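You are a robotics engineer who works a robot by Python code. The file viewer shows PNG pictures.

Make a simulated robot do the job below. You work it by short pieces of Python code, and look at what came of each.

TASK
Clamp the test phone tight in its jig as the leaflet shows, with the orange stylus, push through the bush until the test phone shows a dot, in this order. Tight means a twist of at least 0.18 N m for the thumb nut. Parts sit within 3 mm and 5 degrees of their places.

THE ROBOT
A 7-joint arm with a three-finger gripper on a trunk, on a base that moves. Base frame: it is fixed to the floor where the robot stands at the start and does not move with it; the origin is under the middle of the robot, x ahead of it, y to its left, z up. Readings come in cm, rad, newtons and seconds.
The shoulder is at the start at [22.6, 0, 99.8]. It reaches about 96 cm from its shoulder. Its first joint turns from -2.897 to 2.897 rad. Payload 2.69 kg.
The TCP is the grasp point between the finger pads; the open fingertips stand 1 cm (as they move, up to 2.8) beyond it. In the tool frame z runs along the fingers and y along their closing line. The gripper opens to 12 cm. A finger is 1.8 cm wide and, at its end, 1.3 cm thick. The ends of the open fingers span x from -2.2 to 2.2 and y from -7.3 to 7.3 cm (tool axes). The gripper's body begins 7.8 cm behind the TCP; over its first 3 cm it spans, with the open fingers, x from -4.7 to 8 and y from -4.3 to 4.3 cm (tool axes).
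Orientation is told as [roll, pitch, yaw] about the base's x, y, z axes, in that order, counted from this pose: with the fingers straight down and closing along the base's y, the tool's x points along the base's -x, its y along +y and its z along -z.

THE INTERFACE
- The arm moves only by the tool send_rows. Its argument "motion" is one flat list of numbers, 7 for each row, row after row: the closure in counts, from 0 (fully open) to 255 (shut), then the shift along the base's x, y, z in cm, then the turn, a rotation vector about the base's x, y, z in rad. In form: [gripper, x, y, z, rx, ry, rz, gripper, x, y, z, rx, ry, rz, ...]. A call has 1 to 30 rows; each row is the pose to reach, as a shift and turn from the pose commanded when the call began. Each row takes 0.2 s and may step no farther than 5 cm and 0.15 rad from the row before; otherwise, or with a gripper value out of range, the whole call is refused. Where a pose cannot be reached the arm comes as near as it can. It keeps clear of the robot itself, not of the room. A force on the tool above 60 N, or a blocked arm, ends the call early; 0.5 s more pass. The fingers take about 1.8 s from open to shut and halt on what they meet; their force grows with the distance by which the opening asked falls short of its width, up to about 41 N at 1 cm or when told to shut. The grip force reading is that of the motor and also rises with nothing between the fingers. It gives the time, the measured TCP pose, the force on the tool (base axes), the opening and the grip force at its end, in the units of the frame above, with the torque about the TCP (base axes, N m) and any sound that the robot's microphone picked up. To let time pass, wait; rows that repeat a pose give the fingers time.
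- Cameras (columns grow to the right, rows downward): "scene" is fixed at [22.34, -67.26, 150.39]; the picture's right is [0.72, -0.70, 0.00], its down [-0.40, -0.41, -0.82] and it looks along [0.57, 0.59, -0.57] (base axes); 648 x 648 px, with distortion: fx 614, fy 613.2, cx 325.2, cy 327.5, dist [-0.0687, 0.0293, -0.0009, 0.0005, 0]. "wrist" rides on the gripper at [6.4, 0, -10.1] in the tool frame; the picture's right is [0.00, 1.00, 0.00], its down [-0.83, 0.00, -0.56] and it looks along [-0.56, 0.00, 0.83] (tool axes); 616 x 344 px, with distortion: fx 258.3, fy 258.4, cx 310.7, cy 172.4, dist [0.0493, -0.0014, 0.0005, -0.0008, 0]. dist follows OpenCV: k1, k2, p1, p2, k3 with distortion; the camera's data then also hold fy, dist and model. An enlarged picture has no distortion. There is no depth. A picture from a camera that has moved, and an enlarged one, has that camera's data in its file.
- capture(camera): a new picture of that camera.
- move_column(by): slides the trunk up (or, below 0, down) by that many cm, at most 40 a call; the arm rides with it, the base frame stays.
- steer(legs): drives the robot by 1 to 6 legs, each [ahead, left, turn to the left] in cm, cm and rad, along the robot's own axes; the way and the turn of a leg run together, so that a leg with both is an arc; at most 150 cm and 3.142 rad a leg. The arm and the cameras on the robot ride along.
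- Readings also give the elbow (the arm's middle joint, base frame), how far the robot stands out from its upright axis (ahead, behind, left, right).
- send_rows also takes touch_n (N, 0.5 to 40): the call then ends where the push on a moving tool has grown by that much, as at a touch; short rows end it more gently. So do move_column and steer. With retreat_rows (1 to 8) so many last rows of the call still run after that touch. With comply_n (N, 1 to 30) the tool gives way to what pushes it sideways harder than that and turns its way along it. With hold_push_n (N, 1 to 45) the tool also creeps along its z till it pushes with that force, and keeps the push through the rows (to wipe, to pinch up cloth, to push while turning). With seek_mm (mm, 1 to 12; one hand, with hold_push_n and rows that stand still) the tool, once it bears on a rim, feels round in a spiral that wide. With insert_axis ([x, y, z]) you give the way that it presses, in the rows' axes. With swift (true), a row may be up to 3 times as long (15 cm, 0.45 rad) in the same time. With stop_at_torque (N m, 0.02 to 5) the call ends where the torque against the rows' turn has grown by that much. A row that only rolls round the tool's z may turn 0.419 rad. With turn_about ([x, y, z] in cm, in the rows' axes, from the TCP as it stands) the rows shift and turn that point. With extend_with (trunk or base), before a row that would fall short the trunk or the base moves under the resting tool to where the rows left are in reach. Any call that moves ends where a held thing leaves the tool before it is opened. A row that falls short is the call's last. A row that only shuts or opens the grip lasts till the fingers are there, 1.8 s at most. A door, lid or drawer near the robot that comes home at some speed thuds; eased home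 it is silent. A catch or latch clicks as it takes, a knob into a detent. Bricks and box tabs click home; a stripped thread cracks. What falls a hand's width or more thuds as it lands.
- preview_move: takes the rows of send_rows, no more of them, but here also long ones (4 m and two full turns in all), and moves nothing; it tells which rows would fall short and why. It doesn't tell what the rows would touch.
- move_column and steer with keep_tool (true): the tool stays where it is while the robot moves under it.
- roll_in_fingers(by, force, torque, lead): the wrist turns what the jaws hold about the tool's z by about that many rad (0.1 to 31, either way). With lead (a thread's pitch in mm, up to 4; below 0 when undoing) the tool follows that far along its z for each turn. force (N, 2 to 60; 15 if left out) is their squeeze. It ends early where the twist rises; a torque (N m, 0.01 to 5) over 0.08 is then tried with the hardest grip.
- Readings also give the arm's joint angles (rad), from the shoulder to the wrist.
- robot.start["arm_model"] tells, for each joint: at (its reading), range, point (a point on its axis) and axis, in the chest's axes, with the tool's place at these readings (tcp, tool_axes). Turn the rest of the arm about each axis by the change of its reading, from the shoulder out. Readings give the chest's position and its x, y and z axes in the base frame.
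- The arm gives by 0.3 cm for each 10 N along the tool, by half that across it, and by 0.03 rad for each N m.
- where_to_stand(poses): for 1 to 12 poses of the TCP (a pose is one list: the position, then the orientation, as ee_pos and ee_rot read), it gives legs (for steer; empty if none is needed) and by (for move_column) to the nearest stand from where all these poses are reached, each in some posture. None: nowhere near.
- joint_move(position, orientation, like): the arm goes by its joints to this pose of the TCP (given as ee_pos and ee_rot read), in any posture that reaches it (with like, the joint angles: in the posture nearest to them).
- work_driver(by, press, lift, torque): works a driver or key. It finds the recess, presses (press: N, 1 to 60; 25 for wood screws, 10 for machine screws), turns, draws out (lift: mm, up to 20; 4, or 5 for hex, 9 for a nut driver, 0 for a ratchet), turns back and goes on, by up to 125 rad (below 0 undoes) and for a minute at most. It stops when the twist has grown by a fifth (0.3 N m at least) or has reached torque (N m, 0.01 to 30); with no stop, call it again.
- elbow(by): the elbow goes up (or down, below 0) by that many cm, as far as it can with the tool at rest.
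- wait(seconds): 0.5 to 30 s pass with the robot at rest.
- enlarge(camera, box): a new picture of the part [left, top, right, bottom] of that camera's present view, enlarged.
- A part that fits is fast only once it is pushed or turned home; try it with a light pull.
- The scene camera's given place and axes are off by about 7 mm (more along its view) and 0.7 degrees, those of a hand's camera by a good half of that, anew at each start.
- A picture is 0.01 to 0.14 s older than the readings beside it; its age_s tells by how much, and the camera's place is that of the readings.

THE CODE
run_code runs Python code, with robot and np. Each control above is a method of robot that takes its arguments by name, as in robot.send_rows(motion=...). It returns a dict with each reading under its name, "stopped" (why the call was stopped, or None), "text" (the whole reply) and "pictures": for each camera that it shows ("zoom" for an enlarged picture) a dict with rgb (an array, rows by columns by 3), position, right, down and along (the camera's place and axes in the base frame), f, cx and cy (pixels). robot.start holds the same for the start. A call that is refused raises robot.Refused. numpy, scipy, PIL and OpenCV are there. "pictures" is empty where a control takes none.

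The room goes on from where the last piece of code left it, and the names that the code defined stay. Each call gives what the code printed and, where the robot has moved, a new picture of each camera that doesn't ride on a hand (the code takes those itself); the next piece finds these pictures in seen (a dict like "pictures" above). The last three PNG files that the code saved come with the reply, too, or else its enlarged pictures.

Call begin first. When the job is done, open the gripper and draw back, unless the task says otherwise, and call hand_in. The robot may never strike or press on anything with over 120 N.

Request:
begin()

```text
The code runs in /workdir/runs/start0.
t: 0.0
ee_pos: [49.67, -14.02, 115.08]
ee_rot: [-0.001, 0.002, 0.0]
contact_force: [-0.4, 0.4, 0.7]
torque: [0.02, 0.0, 0.0]
width: 11.98
grip_force: 0.0
joint angles: [-0.723, 2.133, 0.808, 1.834, 0.744, 2.011, 1.604]
elbow: [46.52, 17.33, 121.26]
trunk travel left (down, up): [-57.5, 3.8]
robot x, y, heading: [0.16, 0.22, 0.003]
stands out: [55.1, 30.6, 30.6, 30.6]
chest position: [12.63, 0.12, 99.81]
chest axes: [[1.0, 0.0, 0.0], [0.0, 1.0, 0.0], [0.0, 0.0, 1.0]]
at 0 s; pictures: scene
```

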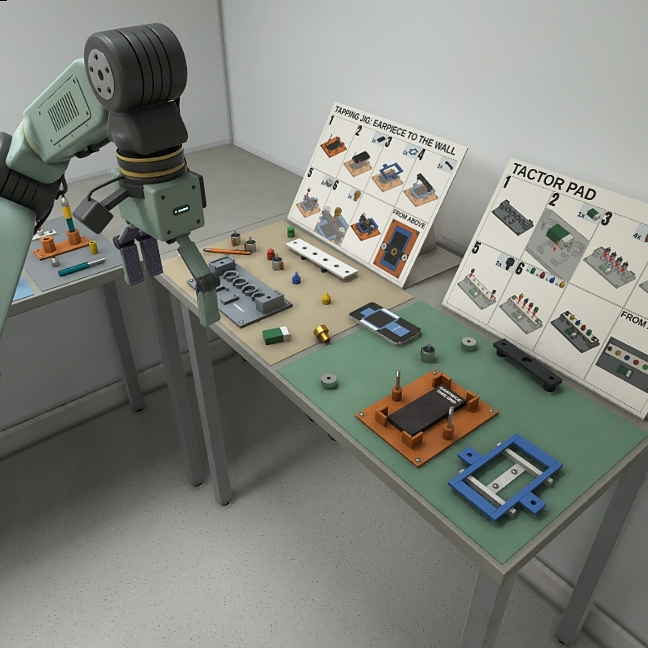

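```python
from PIL import Image
def sv(p,name,scale=1):
    im=Image.fromarray(np.asarray(p['rgb']).astype(np.uint8))
    if scale!=1: im=im.resize((int(im.width*scale),int(im.height*scale)),Image.LANCZOS)
    im.save(name)
print(robot.start.keys())
print(robot.start['arm_model'])
r=robot.enlarge(camera='scene',box=[280,95,480,295]); sv(r['pictures']['zoom'],'a.png')
print({k:v for k,v in r['pictures']['zoom'].items() if k!='rgb'}, r['pictures']['zoom']['rgb'].shape)
r=robot.enlarge(camera='scene',box=[340,290,580,530]); sv(r['pictures']['zoom'],'b.png')
r=robot.enlarge(camera='scene',box=[180,200,380,400]); sv(r['pictures']['zoom'],'c.png')
```

```text
dict_keys(['stopped', 'text', 't', 'ee_pos', 'ee_rot', 'contact_force', 'torque', 'width', 'grip_force', 'joint angles', 'elbow', 'trunk travel left (down, up)', 'robot x, y, heading', 'stands out', 'chest position', 'chest axes', 'pictures', 'arm_model'])
{'at': [-0.72187, 2.13332, 0.80826, 1.83364, 0.74281, 2.00992, 1.60413], 'range': [[-2.86234, 2.86234], [-1.15192, 2.16421], [-2.56563, 2.56563], [0.03491, 2.56563], [-2.86234, 2.86234], [-2.00713, 2.00713], [-3.00197, 3.00197]], 'point': [[10.0, 0.0, 10.0], [10.0, 0.0, 0.0], [16.86, 6.04, 5.76], [33.57, 17.35, 21.26], [36.25, 8.11, 28.52], [36.97, -14.03, 38.94], [36.97, -14.03, 31.94]], 'axis': [[0.0, 0.0, -1.0], [0.6608, -0.7506, 0.0], [0.6349, 0.5589, 0.5334], [0.7459, -0.2636, -0.6116], [0.0293, -0.9044, 0.4256], [0.9995, 0.0327, 0.0005], [0.0005, -0.0004, -1.0]], 'slides': [False, False, False, False, False, False, False], 'tcp': [36.98, -14.04, 15.4], 'tool_axes': [[-1.0, 0.0006, -0.0005], [0.0006, 1.0, -0.0004], [0.0005, -0.0004, -1.0]]}
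{'position': array([ 22.34, -67.26, 150.39]), 'right': array([ 0.7187, -0.6953,  0.    ]), 'down': array([-0.3991, -0.4126, -0.8188]), 'along': array([ 0.5693,  0.5885, -0.574 ]), 'f': 1959.1, 'cx': 146.8, 'cy': 751.6, 'age_s': 0.109} (648, 648, 3)
at 0 s; pictures: a.png, b.png, c.png
```

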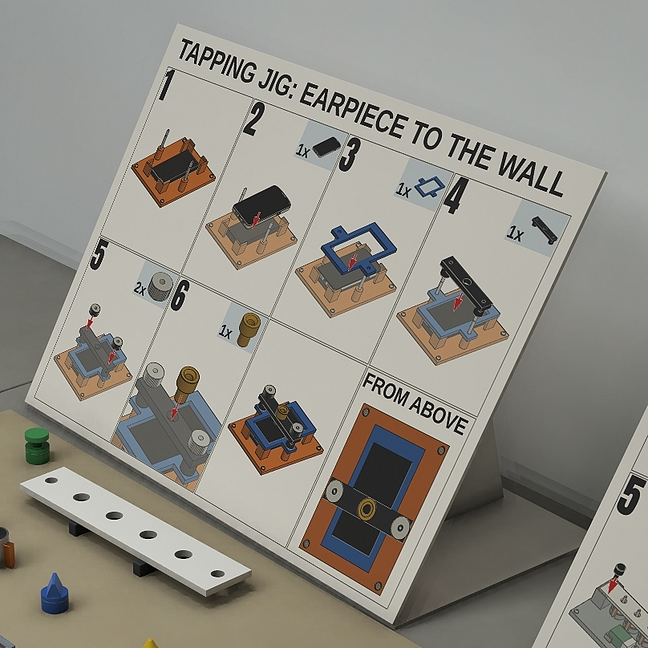

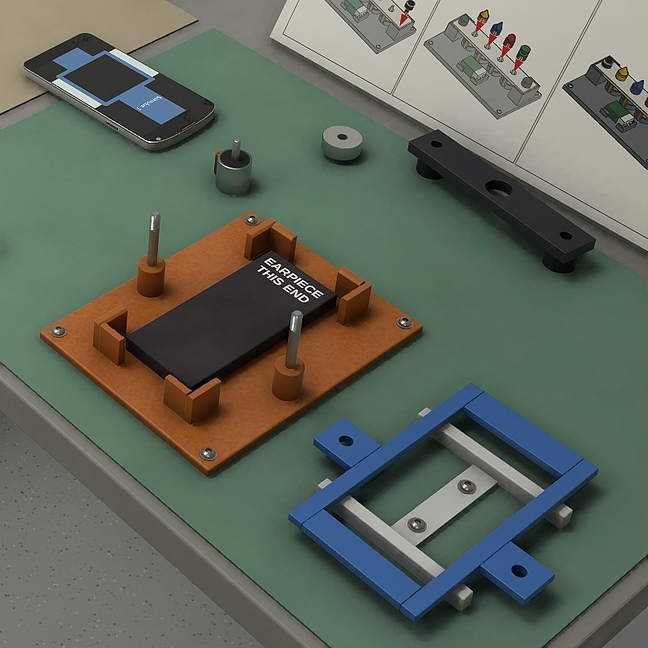

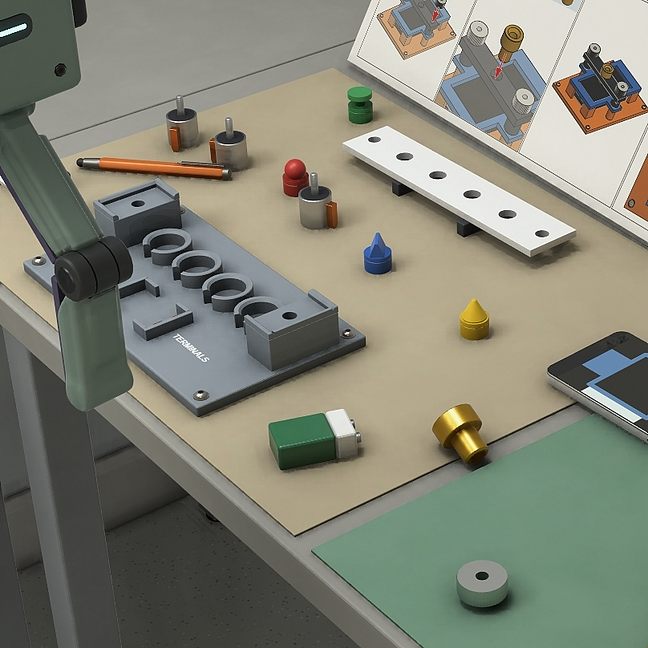

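```python
r=robot.enlarge(camera='scene',box=[310,115,400,205]); sv(r['pictures']['zoom'],'a.png',1.5)
r=robot.enlarge(camera='scene',box=[365,130,465,230]); sv(r['pictures']['zoom'],'b.png',1.5)
r=robot.enlarge(camera='scene',box=[290,165,390,265]); sv(r['pictures']['zoom'],'c.png',1.5)
```

```text
at 0 s; pictures: a.png, b.png, c.png
```

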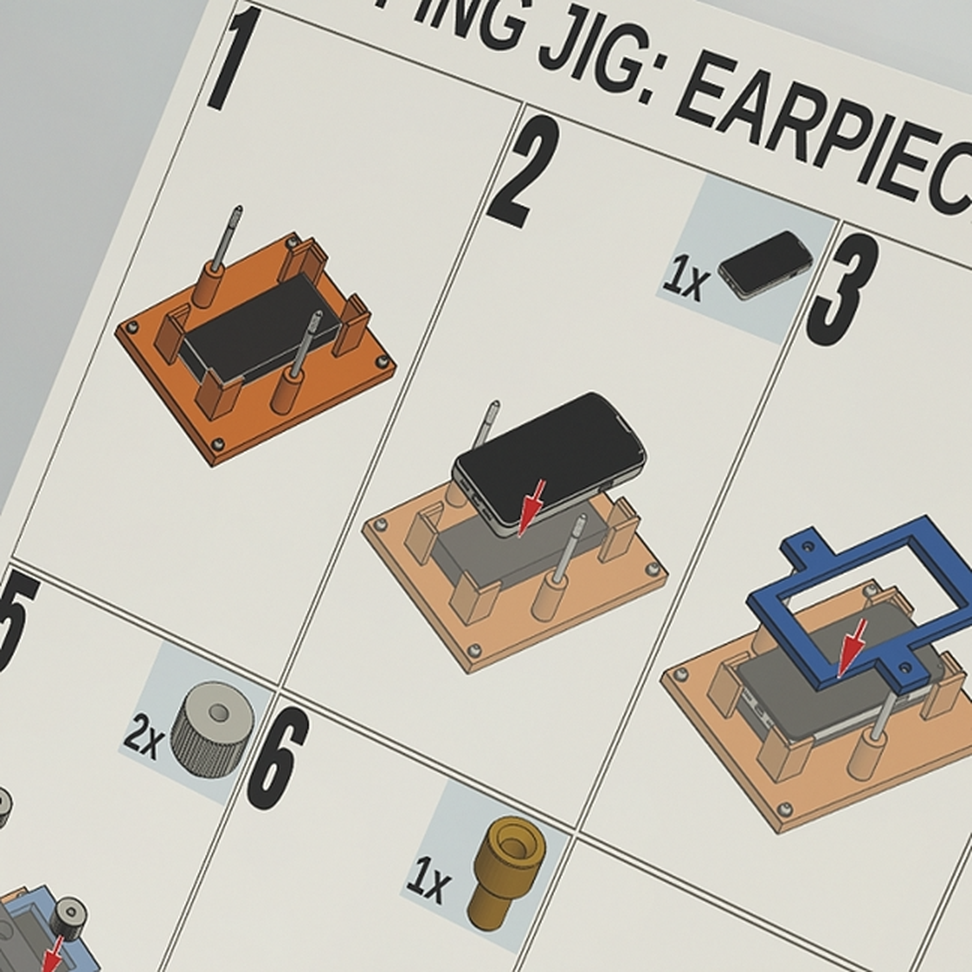

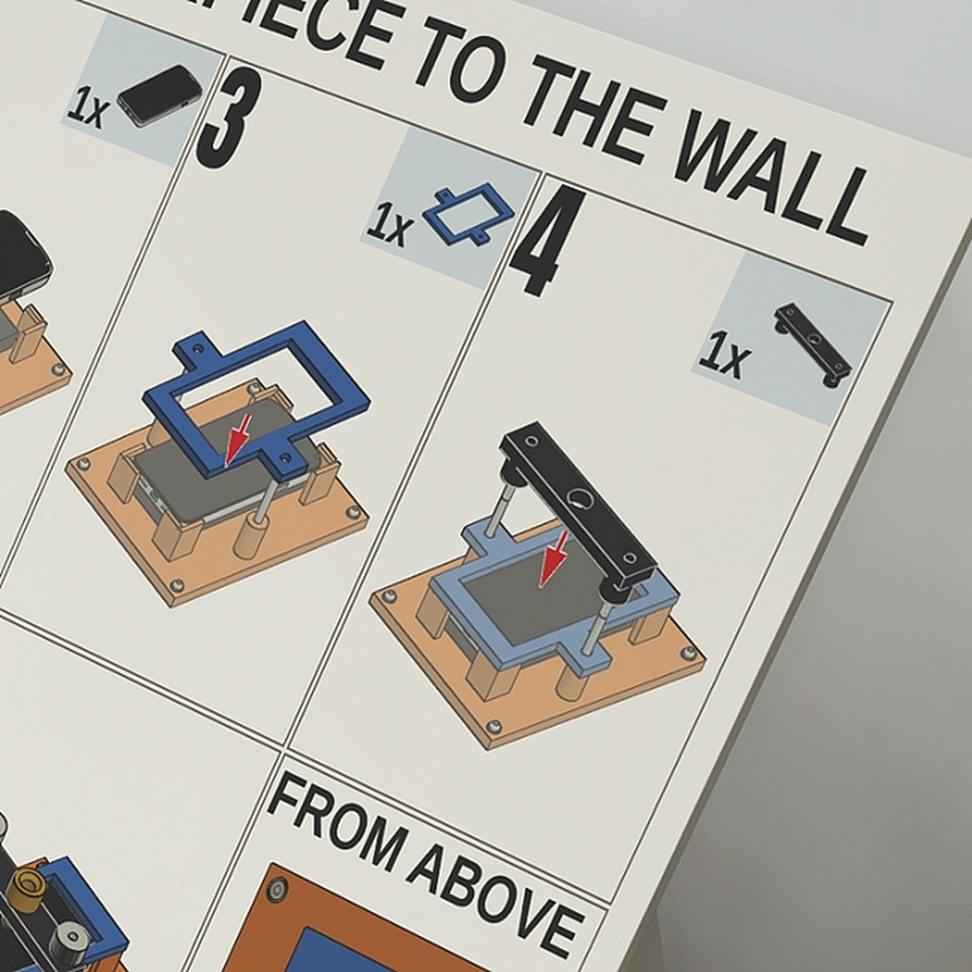

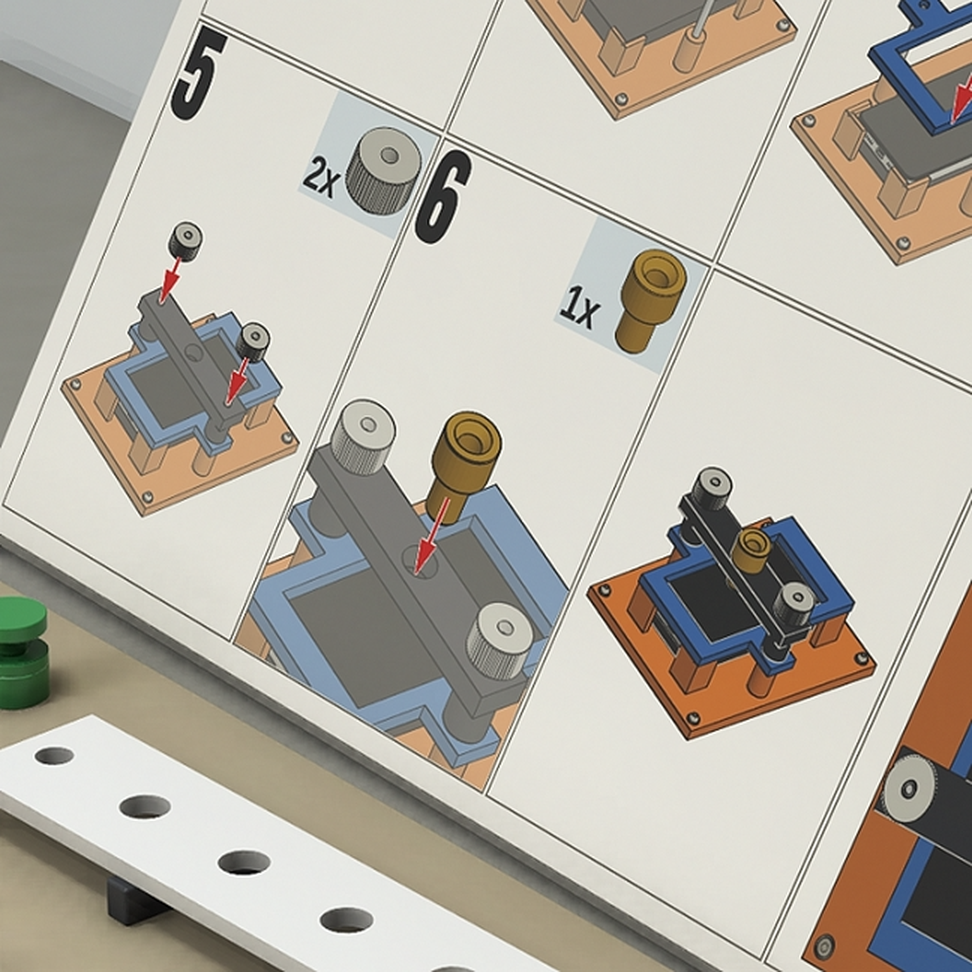

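```python
r=robot.enlarge(camera='scene',box=[340,195,440,295]); sv(r['pictures']['zoom'],'a.png',1.5)
r=robot.enlarge(camera='scene',box=[0,170,140,310]); sv(r['pictures']['zoom'],'b.png',1.2)
r=robot.capture(camera='wrist'); sv(r['pictures']['wrist'],'c.png',2)
print({k:v for k,v in r['pictures']['wrist'].items() if k!='rgb'})
```

```text
{'position': array([ 43.  , -13.95, 125.38]), 'right': array([-0.0034,  1.    , -0.0013]), 'down': array([0.8306, 0.0036, 0.5569]), 'along': array([ 5.569e-01,  7.000e-04, -8.306e-01]), 'f': 258.3, 'cx': 310.7, 'cy': 172.4, 'fy': 258.4, 'dist': array([ 0.0493, -0.0014,  0.0005, -0.0008,  0.    ]), 'model': 'radial', 'age_s': 0.045}
at 0 s; pictures: a.png, b.png, c.png
```

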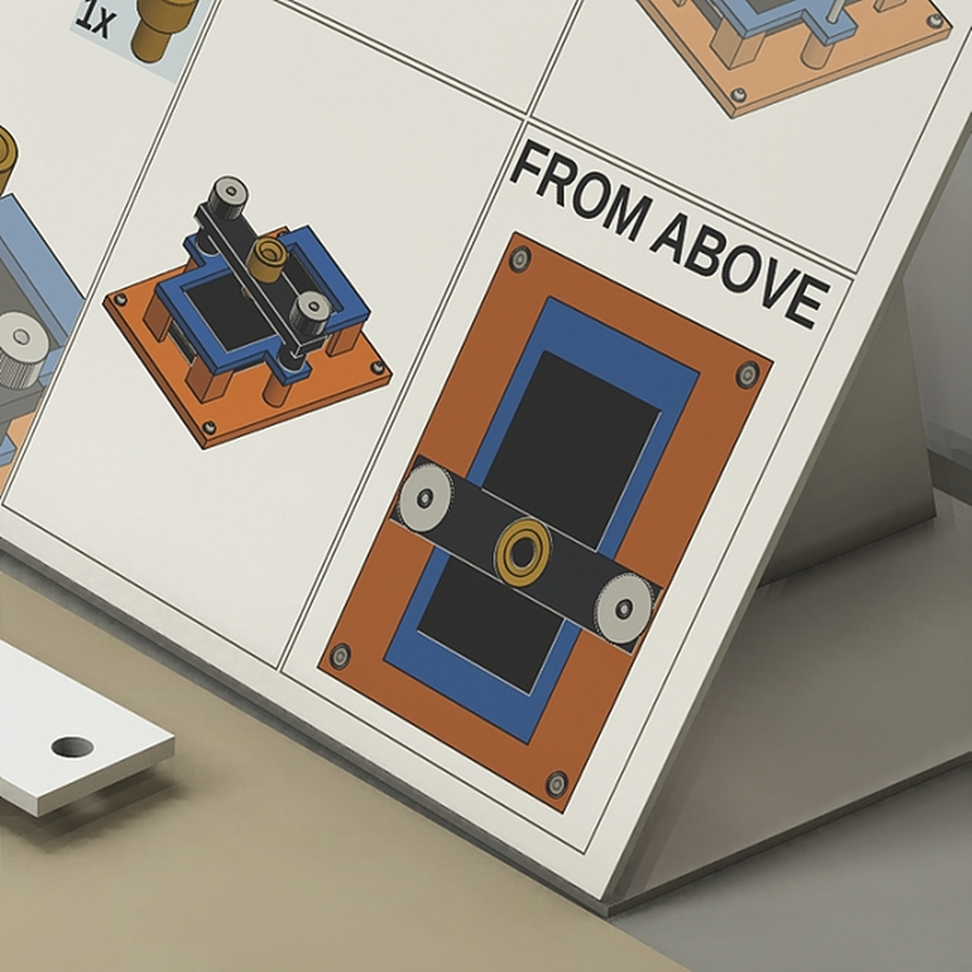

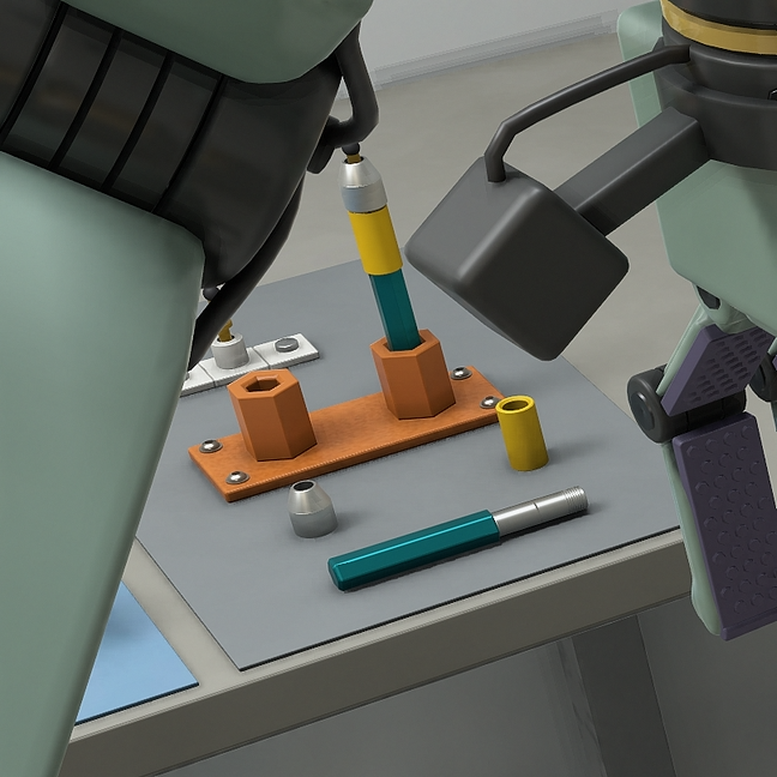

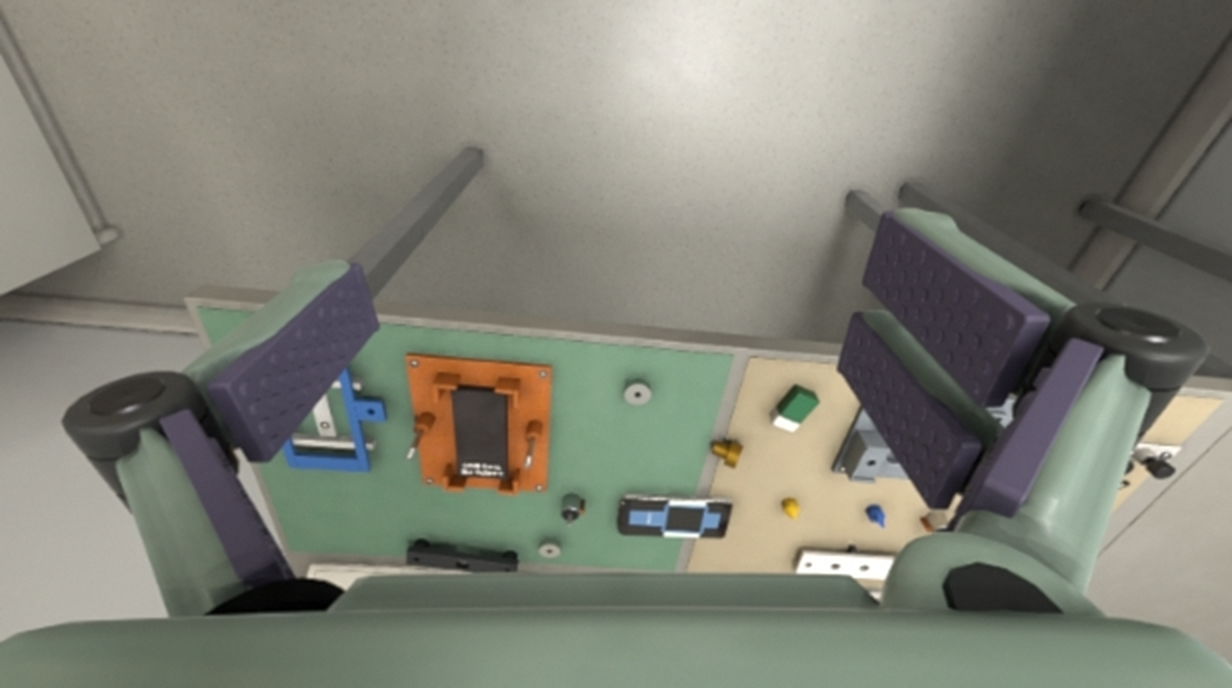

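```python
import cv2
from scipy.spatial.transform import Rotation as Rot
np.set_printoptions(precision=3,suppress=True,linewidth=150)
def K(p): return np.array([[p['f'],0,p['cx']],[0,p.get('fy',p['f']),p['cy']],[0,0,1.]])
def D(p): return np.array(p.get('dist',np.zeros(5)),float)
def CR(p): return np.array([p['right'],p['down'],p['along']],float)
def ray(p,uv):
    n=cv2.undistortPoints(np.array([[uv]],float),K(p),D(p))[0,0]
    d=CR(p).T@np.array([n[0],n[1],1.]); return np.array(p['position'],float),d/np.linalg.norm(d)
def onz(p,uv,z):
    o,d=ray(p,uv); return o+d*(z-o[2])/d[2]
def proj(p,X):
    X=np.atleast_2d(np.array(X,float)); c=(X-np.array(p['position']))@CR(p).T
    uv,_=cv2.projectPoints(c,np.zeros(3),np.zeros(3),K(p),D(p)); return uv.reshape(-1,2).squeeze()
def tri(obs):
    A=np.zeros((3,3));b=np.zeros(3);rs=[]
    for p,uv in obs:
        o,d=ray(p,uv);M=np.eye(3)-np.outer(d,d);A+=M;b+=M@o;rs.append((o,M))
    X=np.linalg.solve(A,b); return X,[round(float(np.linalg.norm(M@(X-o))),3) for o,M in rs]
S0=robot.start['pictures']['scene']; W0=r['pictures']['wrist']
for n,a,b in [('nut1',(329,379),(637,394)),('nut2',(469,342),(549,551)),('screwNL',(362,413),(543,374)),('screwNR',(417,459),(415,363)),('screwFL',(433.5,371.5),(541,488)),('screwFR',(490,410),(429,481))]:
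    print(n,tri([(S0,a),(W0,np.array(b)/2)]))
print(robot.start['text'])
```

```text
nut1 (array([ 75.923, -12.362,  85.877]), [0.484, 0.484])
nut2 (array([100.381, -22.709,  86.321]), [0.401, 0.401])
screwNL (array([ 73.832, -21.536,  85.686]), [0.649, 0.649])
screwNR (array([ 72.404, -33.441,  85.84 ]), [0.62, 0.62])
screwFL (array([ 89.901, -22.975,  85.658]), [0.499, 0.499])
screwFR (array([ 88.147, -35.124,  86.138]), [0.51, 0.51])
t: 0.0
ee_pos: [49.67, -14.02, 115.08]
ee_rot: [-0.001, 0.002, 0.0]
contact_force: [-0.4, 0.4, 0.7]
torque: [0.02, 0.0, 0.0]
width: 11.98
grip_force: 0.0
joint angles: [-0.723, 2.133, 0.808, 1.834, 0.744, 2.011, 1.604]
elbow: [46.52, 17.33, 121.26]
trunk travel left (down, up): [-57.5, 3.8]
robot x, y, heading: [0.16, 0.22, 0.003]
stands out: [55.1, 30.6, 30.6, 30.6]
chest position: [12.63, 0.12, 99.81]
chest axes: [[1.0, 0.0, 0.0], [0.0, 1.0, 0.0], [0.0, 0.0, 1.0]]
at 0 s; pictures: none, as the robot has not moved
```

```python
def zoom(cam,box,name=None,scale=1):
    p=robot.enlarge(camera=cam,box=[int(b) for b in box])['pictures']['zoom']
    if name: sv(p,name,scale)
    return p
Z0={}
Z0['phone']=zoom('scene',[335,275,435,375],'a.png',1.5)
Z0['jig']=zoom('scene',[350,345,505,500],'b.png',1.5)
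Z0['frame']=zoom('scene',[440,410,570,540],'c.png',1.5)
Z0['bridge']=zoom('scene',[455,305,575,425])
Z0['bush']=zoom('scene',[270,290,378,398])
Z0['stylus']=zoom('scene',[195,200,303,308])
Z0['left']=zoom('scene',[180,200,380,400])
```

```text
at 0 s; pictures: a.png, b.png, c.png
```

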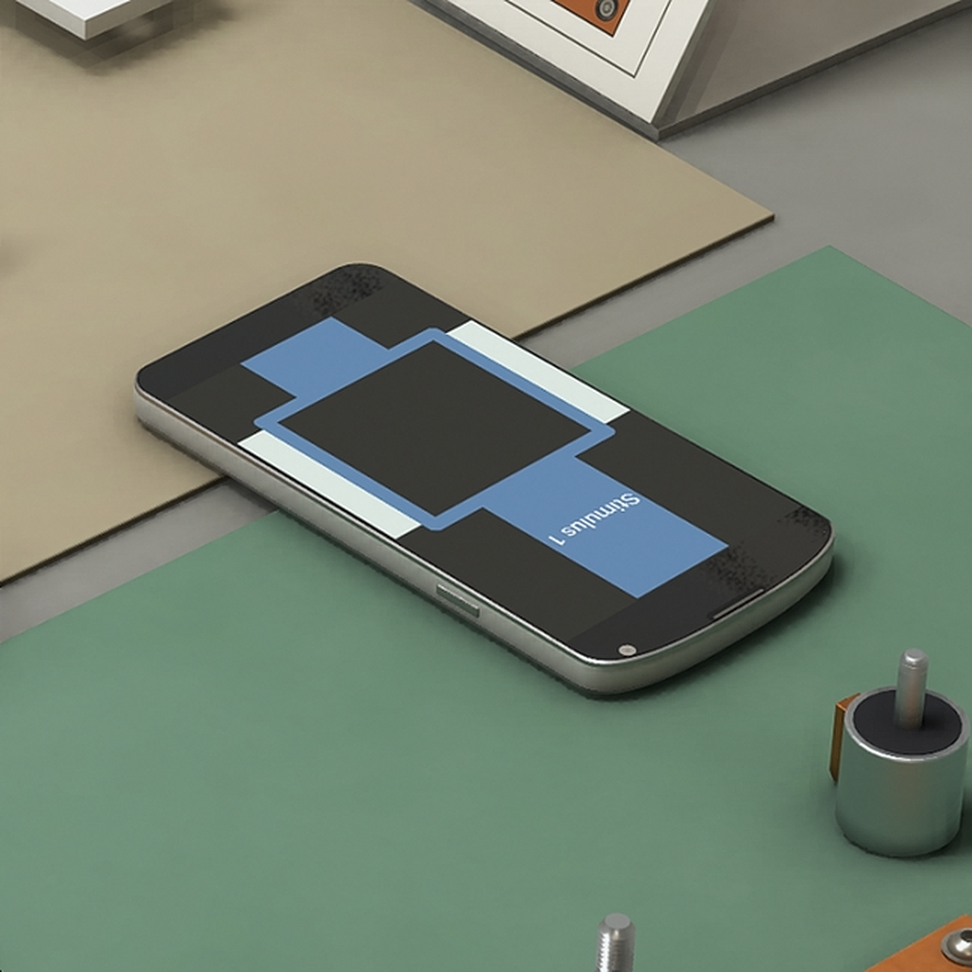

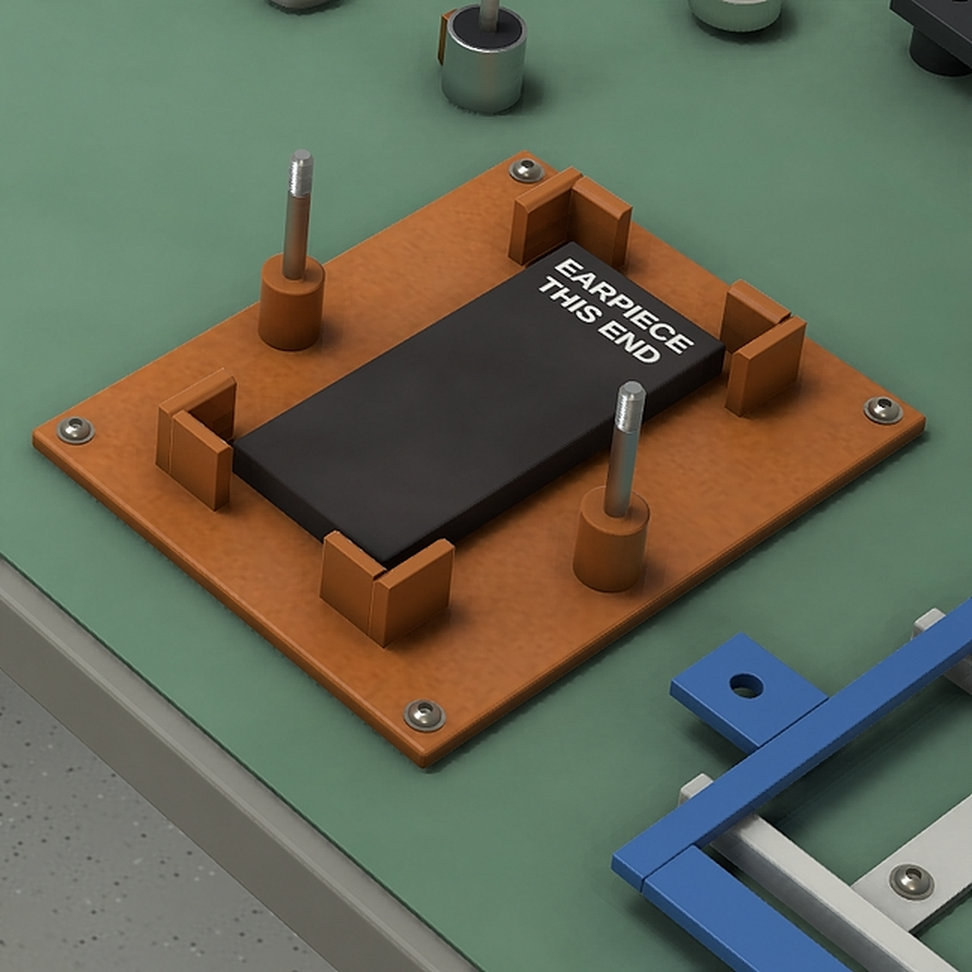

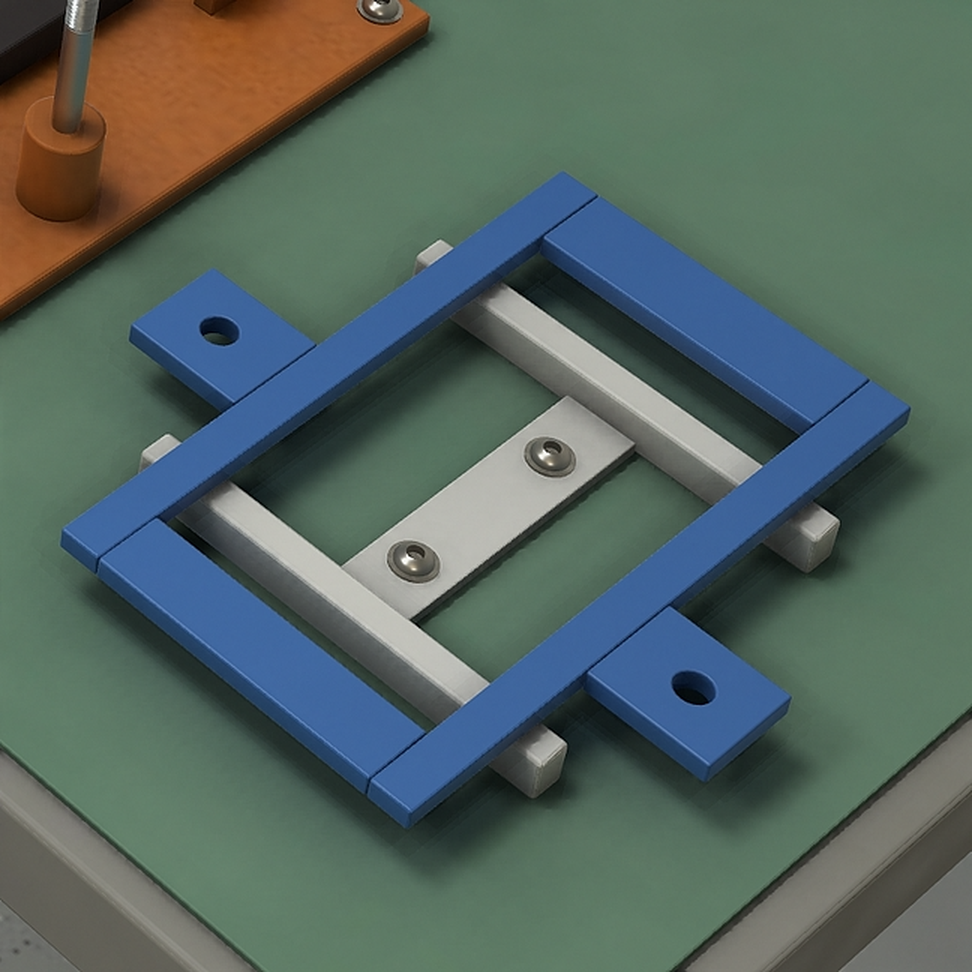

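```python
for uv in [(505,575),(156,268),(648,425),(280,375)]: print(uv,onz(S0,uv,85))
for n,uv in [('stylus tip',(205,250)),('stylus end',(251,253)),('bush',(321,334)),('phone',(385,322)),('frame',(505,476)),('bridge',(528,361)),('sol',(428,355))]: print(n,onz(S0,uv,86))
for uv in [(223,503),(195,487),(138,409)]: print('leg',onz(S0,uv,0))
r=robot.steer(legs=[[17,-16,0]]); print(r['text'])
```

```text
(505, 575) [ 66.836 -52.009  85.   ]
(156, 268) [76.459 41.447 85.   ]
(648, 425) [104.611 -53.452  85.   ]
(280, 375) [72.127 -4.922 85.   ]
stylus tip [87.894 39.21  86.   ]
stylus end [94.398 30.87  86.   ]
bush [84.241 -2.185 86.   ]
phone [95.394 -7.667 86.   ]
frame [ 79.228 -43.808  86.   ]
bridge [104.121 -32.475  86.   ]
sol [ 93.171 -19.473  86.   ]
leg [84.234 41.522  0.   ]
leg [81.613 52.65   0.   ]
leg [87.197 97.013  0.   ]
t: 2.1
ee_pos: [66.8, -29.54, 115.19]
ee_rot: [-0.001, 0.002, 0.002]
contact_force: [-0.1, -0.7, 0.4]
torque: [0.03, 0.02, 0.02]
width: 11.98
grip_force: 0.0
joint angles: [-0.723, 2.133, 0.808, 1.834, 0.744, 2.011, 1.604]
elbow: [63.16, 1.75, 121.36]
trunk travel left (down, up): [-57.5, 3.8]
robot x, y, heading: [17.04, -15.62, 0.001]
stands out: [55.1, 30.6, 30.6, 30.6]
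chest position: [29.71, -15.61, 99.69]
chest axes: [[1.0, 0.0015, -0.0003], [-0.0015, 1.0, 0.0002], [0.0003, -0.0002, 1.0]]
at 2 s; pictures: scene
```

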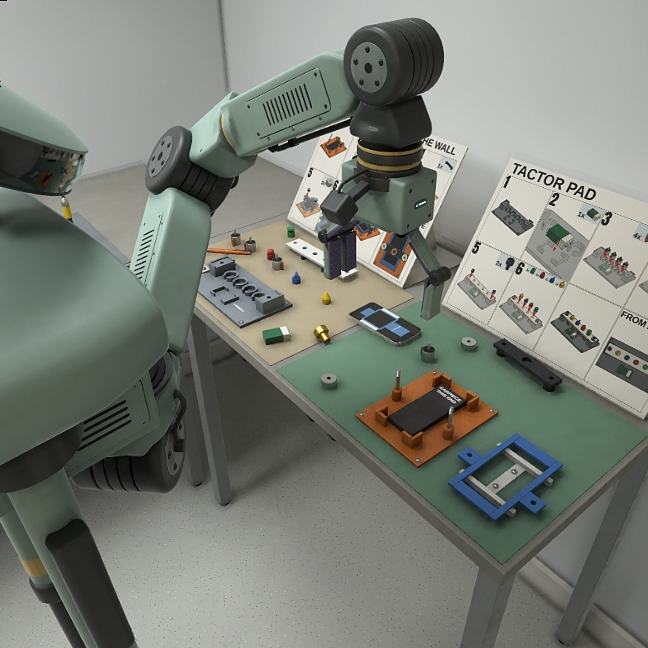

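```python
R0=np.diag([-1.,1,-1])
ST={'r':r,'g':0}
def rpy2R(a): return Rot.from_euler('xyz',a).as_matrix()@R0
def R2rpy(R): return Rot.from_matrix(R@R0).as_euler('xyz')
def Rv(v): return Rot.from_rotvec(v).as_matrix()
def Rz(a): return Rv([0,0,a])
def ori(yaw=0,pitch=0,roll=0): return rpy2R(np.radians([roll,pitch,yaw]))
def upd(r):
    if 'ee_pos' in r: ST['r']=r
    return r
def pose(): return np.array(ST['r']['ee_pos'],float),rpy2R(ST['r']['ee_rot'])
def show(r=None,tag=''):
    r=r or ST['r']
    print(tag,'t',r['t'],'p',r['ee_pos'],'rot',np.round(np.degrees(r['ee_rot']),2),'F',r['contact_force'],'T',r['torque'],'w',r['width'],'gf',r['grip_force'],'STOP:'+str(r['stopped']) if r['stopped'] else '')
    for l in r['text'].split('\n'):
        if not l.startswith(('t:','ee_pos','ee_rot','contact_force','torque:','width','grip_force','joint angles','elbow','trunk travel','robot x','stands out','chest')) and l.strip(): print('   >',l)
def rows(dp,rv,g,step=3.,rstep=0.1,hold=0,n=None):
    dp=np.array(dp,float);rv=np.array(rv,float)
    n=n or max(1,int(np.ceil(max(np.linalg.norm(dp)/step,np.linalg.norm(rv)/rstep))))
    out=[[g,*(dp*i/n),*(rv*i/n)] for i in range(1,n+1)]
    out+=[out[-1]]*hold
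    return out
def flat(rs): return [float(x) for rr in rs for x in rr]
def rel(dp=(0,0,0),rv=(0,0,0),g=None,step=3.,rstep=0.1,hold=0,q=False,**kw):
    if g is not None: ST['g']=g
    dp=np.array(dp,float);rv=np.array(rv,float)
    n=max(1,int(np.ceil(max(np.linalg.norm(dp)/step,np.linalg.norm(rv)/rstep))))
    k=int(np.ceil(n/(30-hold)))
    for i in range(k):
        r=upd(robot.send_rows(motion=flat(rows(dp/k,rv/k,ST['g'],step,rstep,hold if i==k-1 else 0)),**kw))
        if r['stopped']: break
    if not q or r['stopped']: show(r)
    return r
def delta(p=None,R=None):
    p0,Rc=pose()
    dp=np.zeros(3) if p is None else np.array(p,float)-p0
    rv=np.zeros(3) if R is None else Rot.from_matrix(R@Rc.T).as_rotvec()
    return dp,rv
def mv(p=None,R=None,**kw):
    dp,rv=delta(p,R); return rel(dp,rv,**kw)
def prev(p=None,R=None):
    dp,rv=delta(p,R); print(robot.preview_move(motion=flat(rows(dp,rv,ST['g'],n=8)))['text'])
def cap(name=None,scale=2):
    r=robot.capture(camera='wrist'); p=r['pictures']['wrist']; p['ee']=pose()
    if name: sv(p,name,scale)
    return p
def wz(box,name=None,scale=1):
    p=zoom('wrist',box,name,scale); p['ee']=pose(); return p
def camintool(p):
    t,R=p['ee']; return R.T@(p['position']-t), Rot.from_matrix(R.T@CR(p).T).as_rotvec()
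prev([78,-28,103],ori(0,15))
mv([78,-28,103],ori(0,15)); print(ST['r']['joint angles'],ST['r']['elbow'])
V1=cap('a.png'); print(camintool(V1))
z=wz([210,70,410,270],'b.png'); print(z['rgb'].shape,z['f'],z['cx'],z['cy'],camintool(z))
```

```text
every row is in reach
 t 3.9 p [77.91, -28.17, 103.07] rot [ 0.17 15.01 -0.06] F [-0.4, 0.5, 0.5] T [-0.01, -0.04, -0.01] w 11.98 gf 0.1 
   > joints allow a turn about the tool's z of: [1.047, -5.061]
[-0.649, 1.925, 1.192, 1.702, 0.888, 1.965, 1.869] [68.3, 2.13, 113.43]
(array([  6.511,  -0.144, -10.036]), array([-0.462, -0.461,  1.516]))
(346, 616, 3) 450.9 308.9 177.3 (array([  6.511,  -0.144, -10.036]), array([-0.462, -0.461,  1.516]))
at 4 s; pictures: scene, a.png, b.png
```

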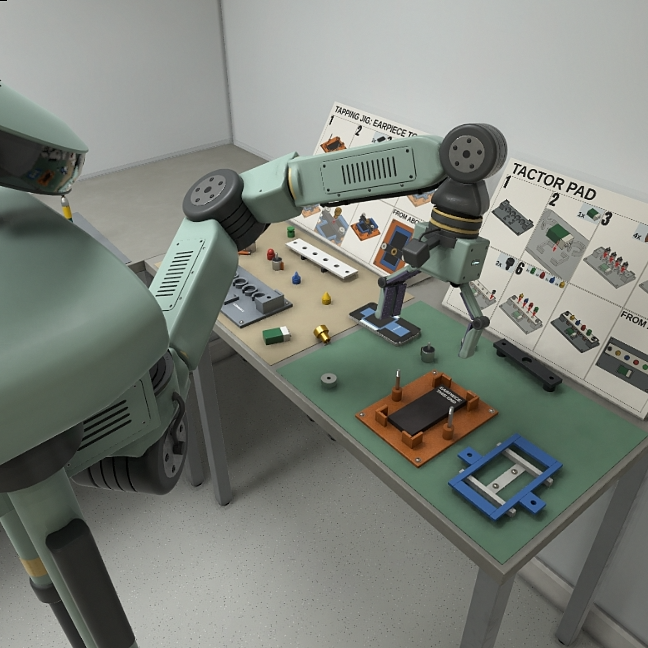

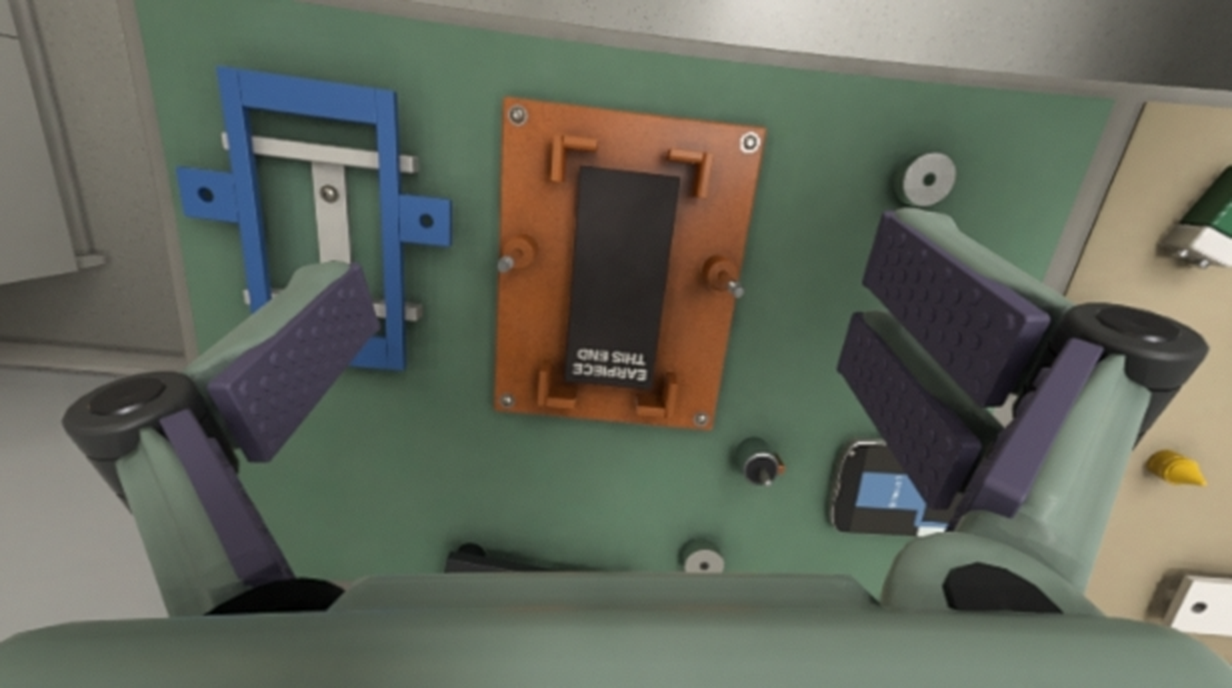

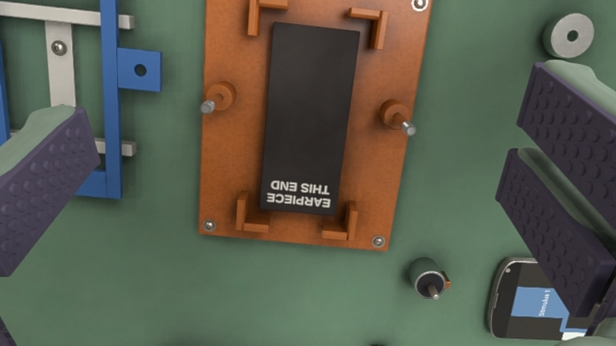

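```python
from PIL import ImageDraw
def zat(base,X,mag=6,cam='wrist'):
    uv=proj(base,X); H,W=base['rgb'].shape[:2]
    w=W/mag;h=H/mag
    l=np.clip(uv[0]-w/2,0,W-w);t=np.clip(uv[1]-h/2,0,H-h)
    p=zoom(cam,[round(l),round(t),round(l+w),round(t+h)]); p['ee']=pose(); return p
def ortho(p,c,size,ppc=40):
    # top-down, up=+x, left=+y ; size=(along y, along x)
    W=int(size[0]*ppc);H=int(size[1]*ppc)
    u,v=np.meshgrid(np.arange(W),np.arange(H))
    X=np.stack([c[0]-(v-(H-1)/2)/ppc,c[1]-(u-(W-1)/2)/ppc,np.full(u.shape,float(c[2]))],-1).reshape(-1,3)
    cc=(X-p['position'])@CR(p).T; x=cc[:,0]/cc[:,2];y=cc[:,1]/cc[:,2];k=D(p);r2=x*x+y*y
    f=1+k[0]*r2+k[1]*r2*r2
    xd=x*f+2*k[2]*x*y+k[3]*(r2+2*x*x); yd=y*f+k[2]*(r2+2*y*y)+2*k[3]*x*y
    Km=K(p); mu=(Km[0,0]*xd+Km[0,2]).reshape(H,W).astype(np.float32); mv_=(Km[1,1]*yd+Km[1,2]).reshape(H,W).astype(np.float32)
    return cv2.remap(np.asarray(p['rgb']).astype(np.uint8),mu,mv_,cv2.INTER_CUBIC)
def tile(ims,cols,name,scale=1):
    ims=[np.asarray(i['rgb'] if isinstance(i,dict) else i).astype(np.uint8) for i in ims]
    h=max(i.shape[0] for i in ims);w=max(i.shape[1] for i in ims);rws=int(np.ceil(len(ims)/cols))
    out=np.zeros((rws*(h+2),cols*(w+2),3),np.uint8)
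    for k,i in enumerate(ims): out[(k//cols)*(h+2):(k//cols)*(h+2)+i.shape[0],(k%cols)*(w+2):(k%cols)*(w+2)+i.shape[1]]=i
    sv({'rgb':out},name,scale)
LM={}
for n,a,b in [('nut1',(637,394),(929,179)),('nut2',(549,551),(704,566)),('sNL',(543,374),(749,142)),('sNR',(415,363),(518,115)),('sFL',(541,488),(702,419)),('sFR',(429,481),(508,400)),('earL',(371,411),(426,220))]:
    X,e=tri([(W0,np.array(a)/2-.25),(V1,np.array(b)/2-.25)]); LM[n]=X; print(n,X,e)
LM['earR']=onz(V1,(205/2,194/2),LM['earL'][2])
import time
t0=time.time()
zs=[zat(V1,LM[n]) for n in LM]; print(time.time()-t0)
tile(zs,2,'a.png')
```

```text
nut1 [ 74.815 -12.492  86.311] [0.079, 0.079]
nut2 [ 99.036 -22.711  86.637] [0.068, 0.068]
sNL [ 72.966 -21.584  85.592] [0.11, 0.11]
sNR [ 71.728 -33.446  85.616] [0.074, 0.074]
sFL [ 88.913 -23.102  85.643] [0.172, 0.172]
sFR [ 87.309 -35.008  86.125] [0.009, 0.009]
earL [ 76.825 -38.402  86.577] [0.041, 0.041]
6.384472846984863
at 4 s; pictures: a.png
```

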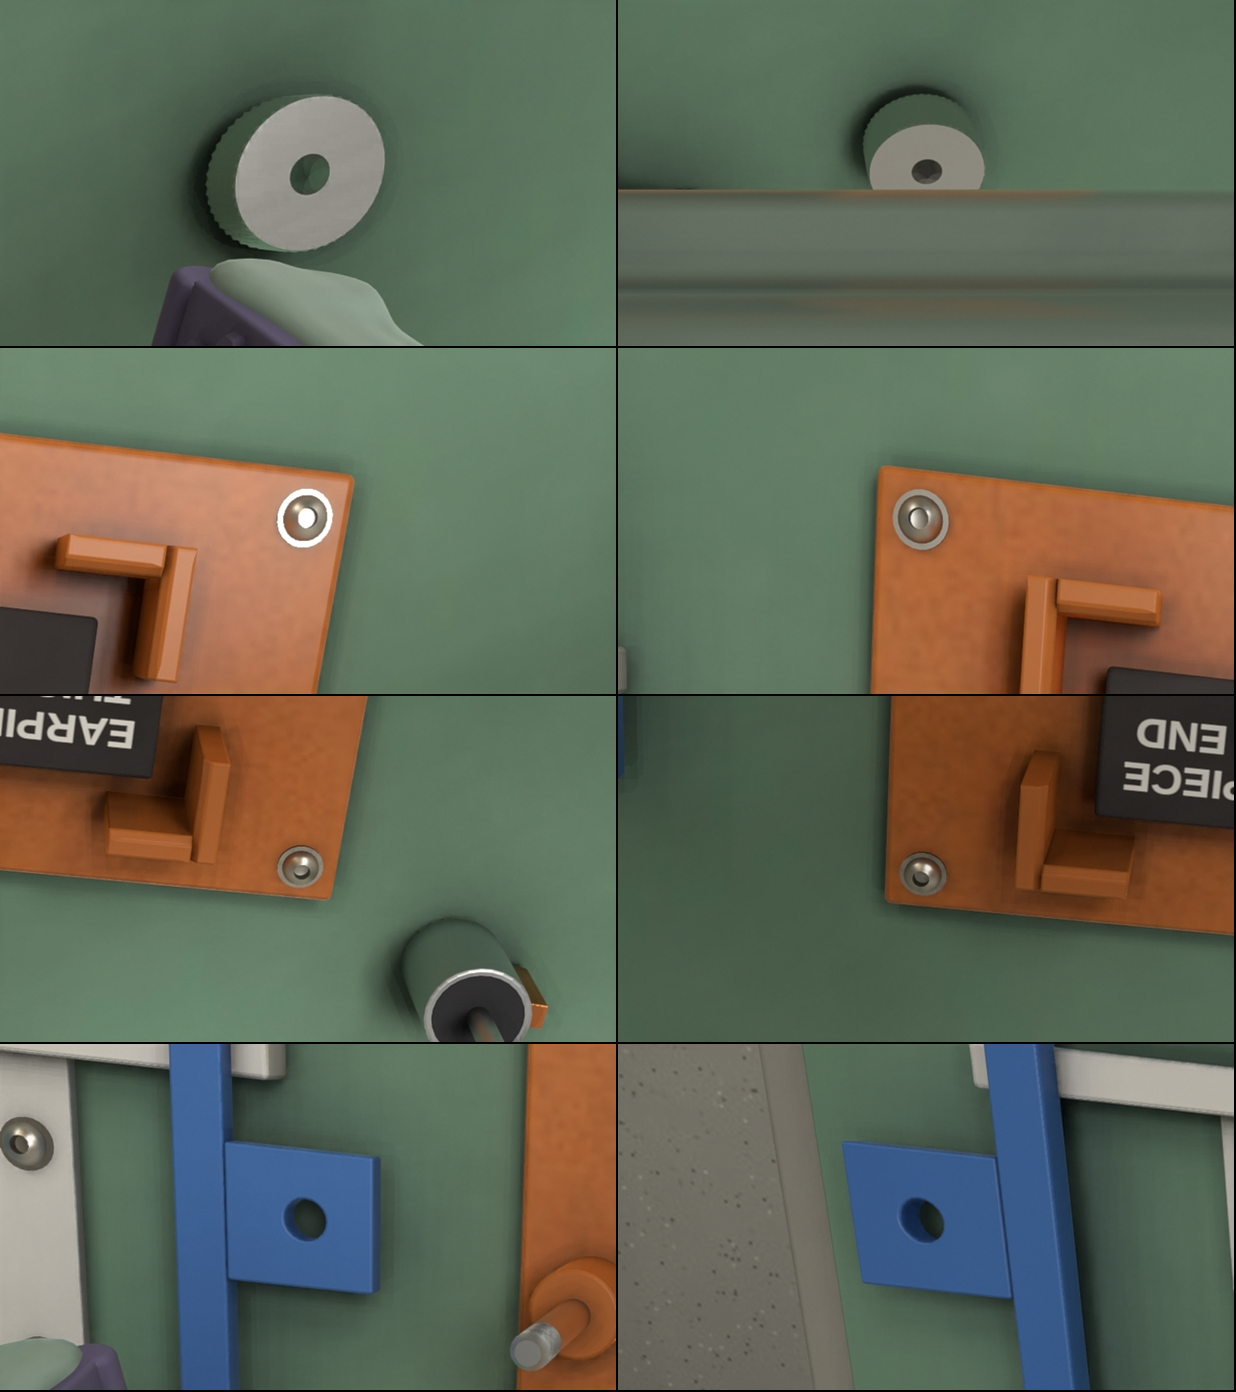

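```python
VIEWS=[]
LM['postL']=np.array([79.3,-22.3,91.]);LM['postR']=np.array([78.2,-33.9,91.])
LM['text']=np.array([85.,-28.9,86.8])
def visible(base,X):
    u,v=proj(base,X); c=CR(base)@(X-base['position'])
    return c[2]>0 and 15<u<600 and 12<v<278
def collect(names):
    b=cap(); v={'base':b,'rd':{k:ST['r'][k] for k in ST['r'] if k not in('pictures','text')},'z':{}}
    for n in names:
        if visible(b,LM[n]): v['z'][n]=zat(b,LM[n])
    VIEWS.append(v); print(len(VIEWS)-1,list(v['z']),camintool(b)); return v
CN=['sNL','sNR','sFL','sFR','postL','postR','nut1','text']
collect(CN)
for p,R in [([80,-28,99],ori(-7,0)),([80,-28,100],ori(45,0)),([80,-28,101],ori(90,0))]:
    mv(p,R,hold=2); print(ST['r']['joint angles']); collect(CN)
tile([v['base'] for v in VIEWS],2,'a.png')
```

```text
0 ['sNL', 'sNR', 'sFL', 'sFR', 'postL', 'postR', 'nut1', 'text'] (array([  6.511,  -0.144, -10.036]), array([-0.462, -0.461,  1.516]))
 t 5.0 p [79.96, -27.86, 98.94] rot [-0.4  -0.23 -7.16] F [0.1, -0.8, 0.3] T [-0.05, 0.0, 0.0] w 11.98 gf 0.1 
   > mean force: [0.11, 0.05, -0.62]
   > joints allow a turn about the tool's z of: [1.047, -5.061]
[-0.721, 1.873, 1.171, 1.897, 1.143, 1.824, 1.974]
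1 ['sFL', 'sFR', 'postL', 'postR', 'text'] (array([  6.521,  -0.222, -10.315]), array([-0.464, -0.458,  1.519]))
 t 7.7 p [80.07, -28.14, 99.9] rot [ 0.06  0.06 44.98] F [0.1, -0.8, 0.1] T [-0.01, 0.04, 0.0] w 11.98 gf 0.1 
   > mean force: [-0.08, -0.09, -0.25]
   > joints allow a turn about the tool's z of: [1.92, -4.189]
[-0.75, 1.991, 1.229, 1.868, 1.059, 1.747, 1.119]
2 ['sNL', 'sFL', 'sFR', 'postL', 'postR', 'nut1', 'text'] (array([  6.452,   0.001, -10.264]), array([-0.462, -0.46 ,  1.516]))
 t 9.8 p [80.08, -27.83, 101.13] rot [ 0.06  0.11 90.41] F [0.0, -0.8, 0.7] T [0.04, 0.0, -0.02] w 11.98 gf 0.0 
   > mean force: [0.1, -0.19, 0.05]
   > joints allow a turn about the tool's z of: [2.793, -3.316]
[-0.763, 2.021, 1.225, 1.854, 1.031, 1.744, 0.347]
3 ['sNL', 'sFL', 'postL', 'nut1', 'text'] (array([  6.44 ,   0.096, -10.067]), array([-0.466, -0.461,  1.519]))
at 10 s; pictures: scene, a.png
```

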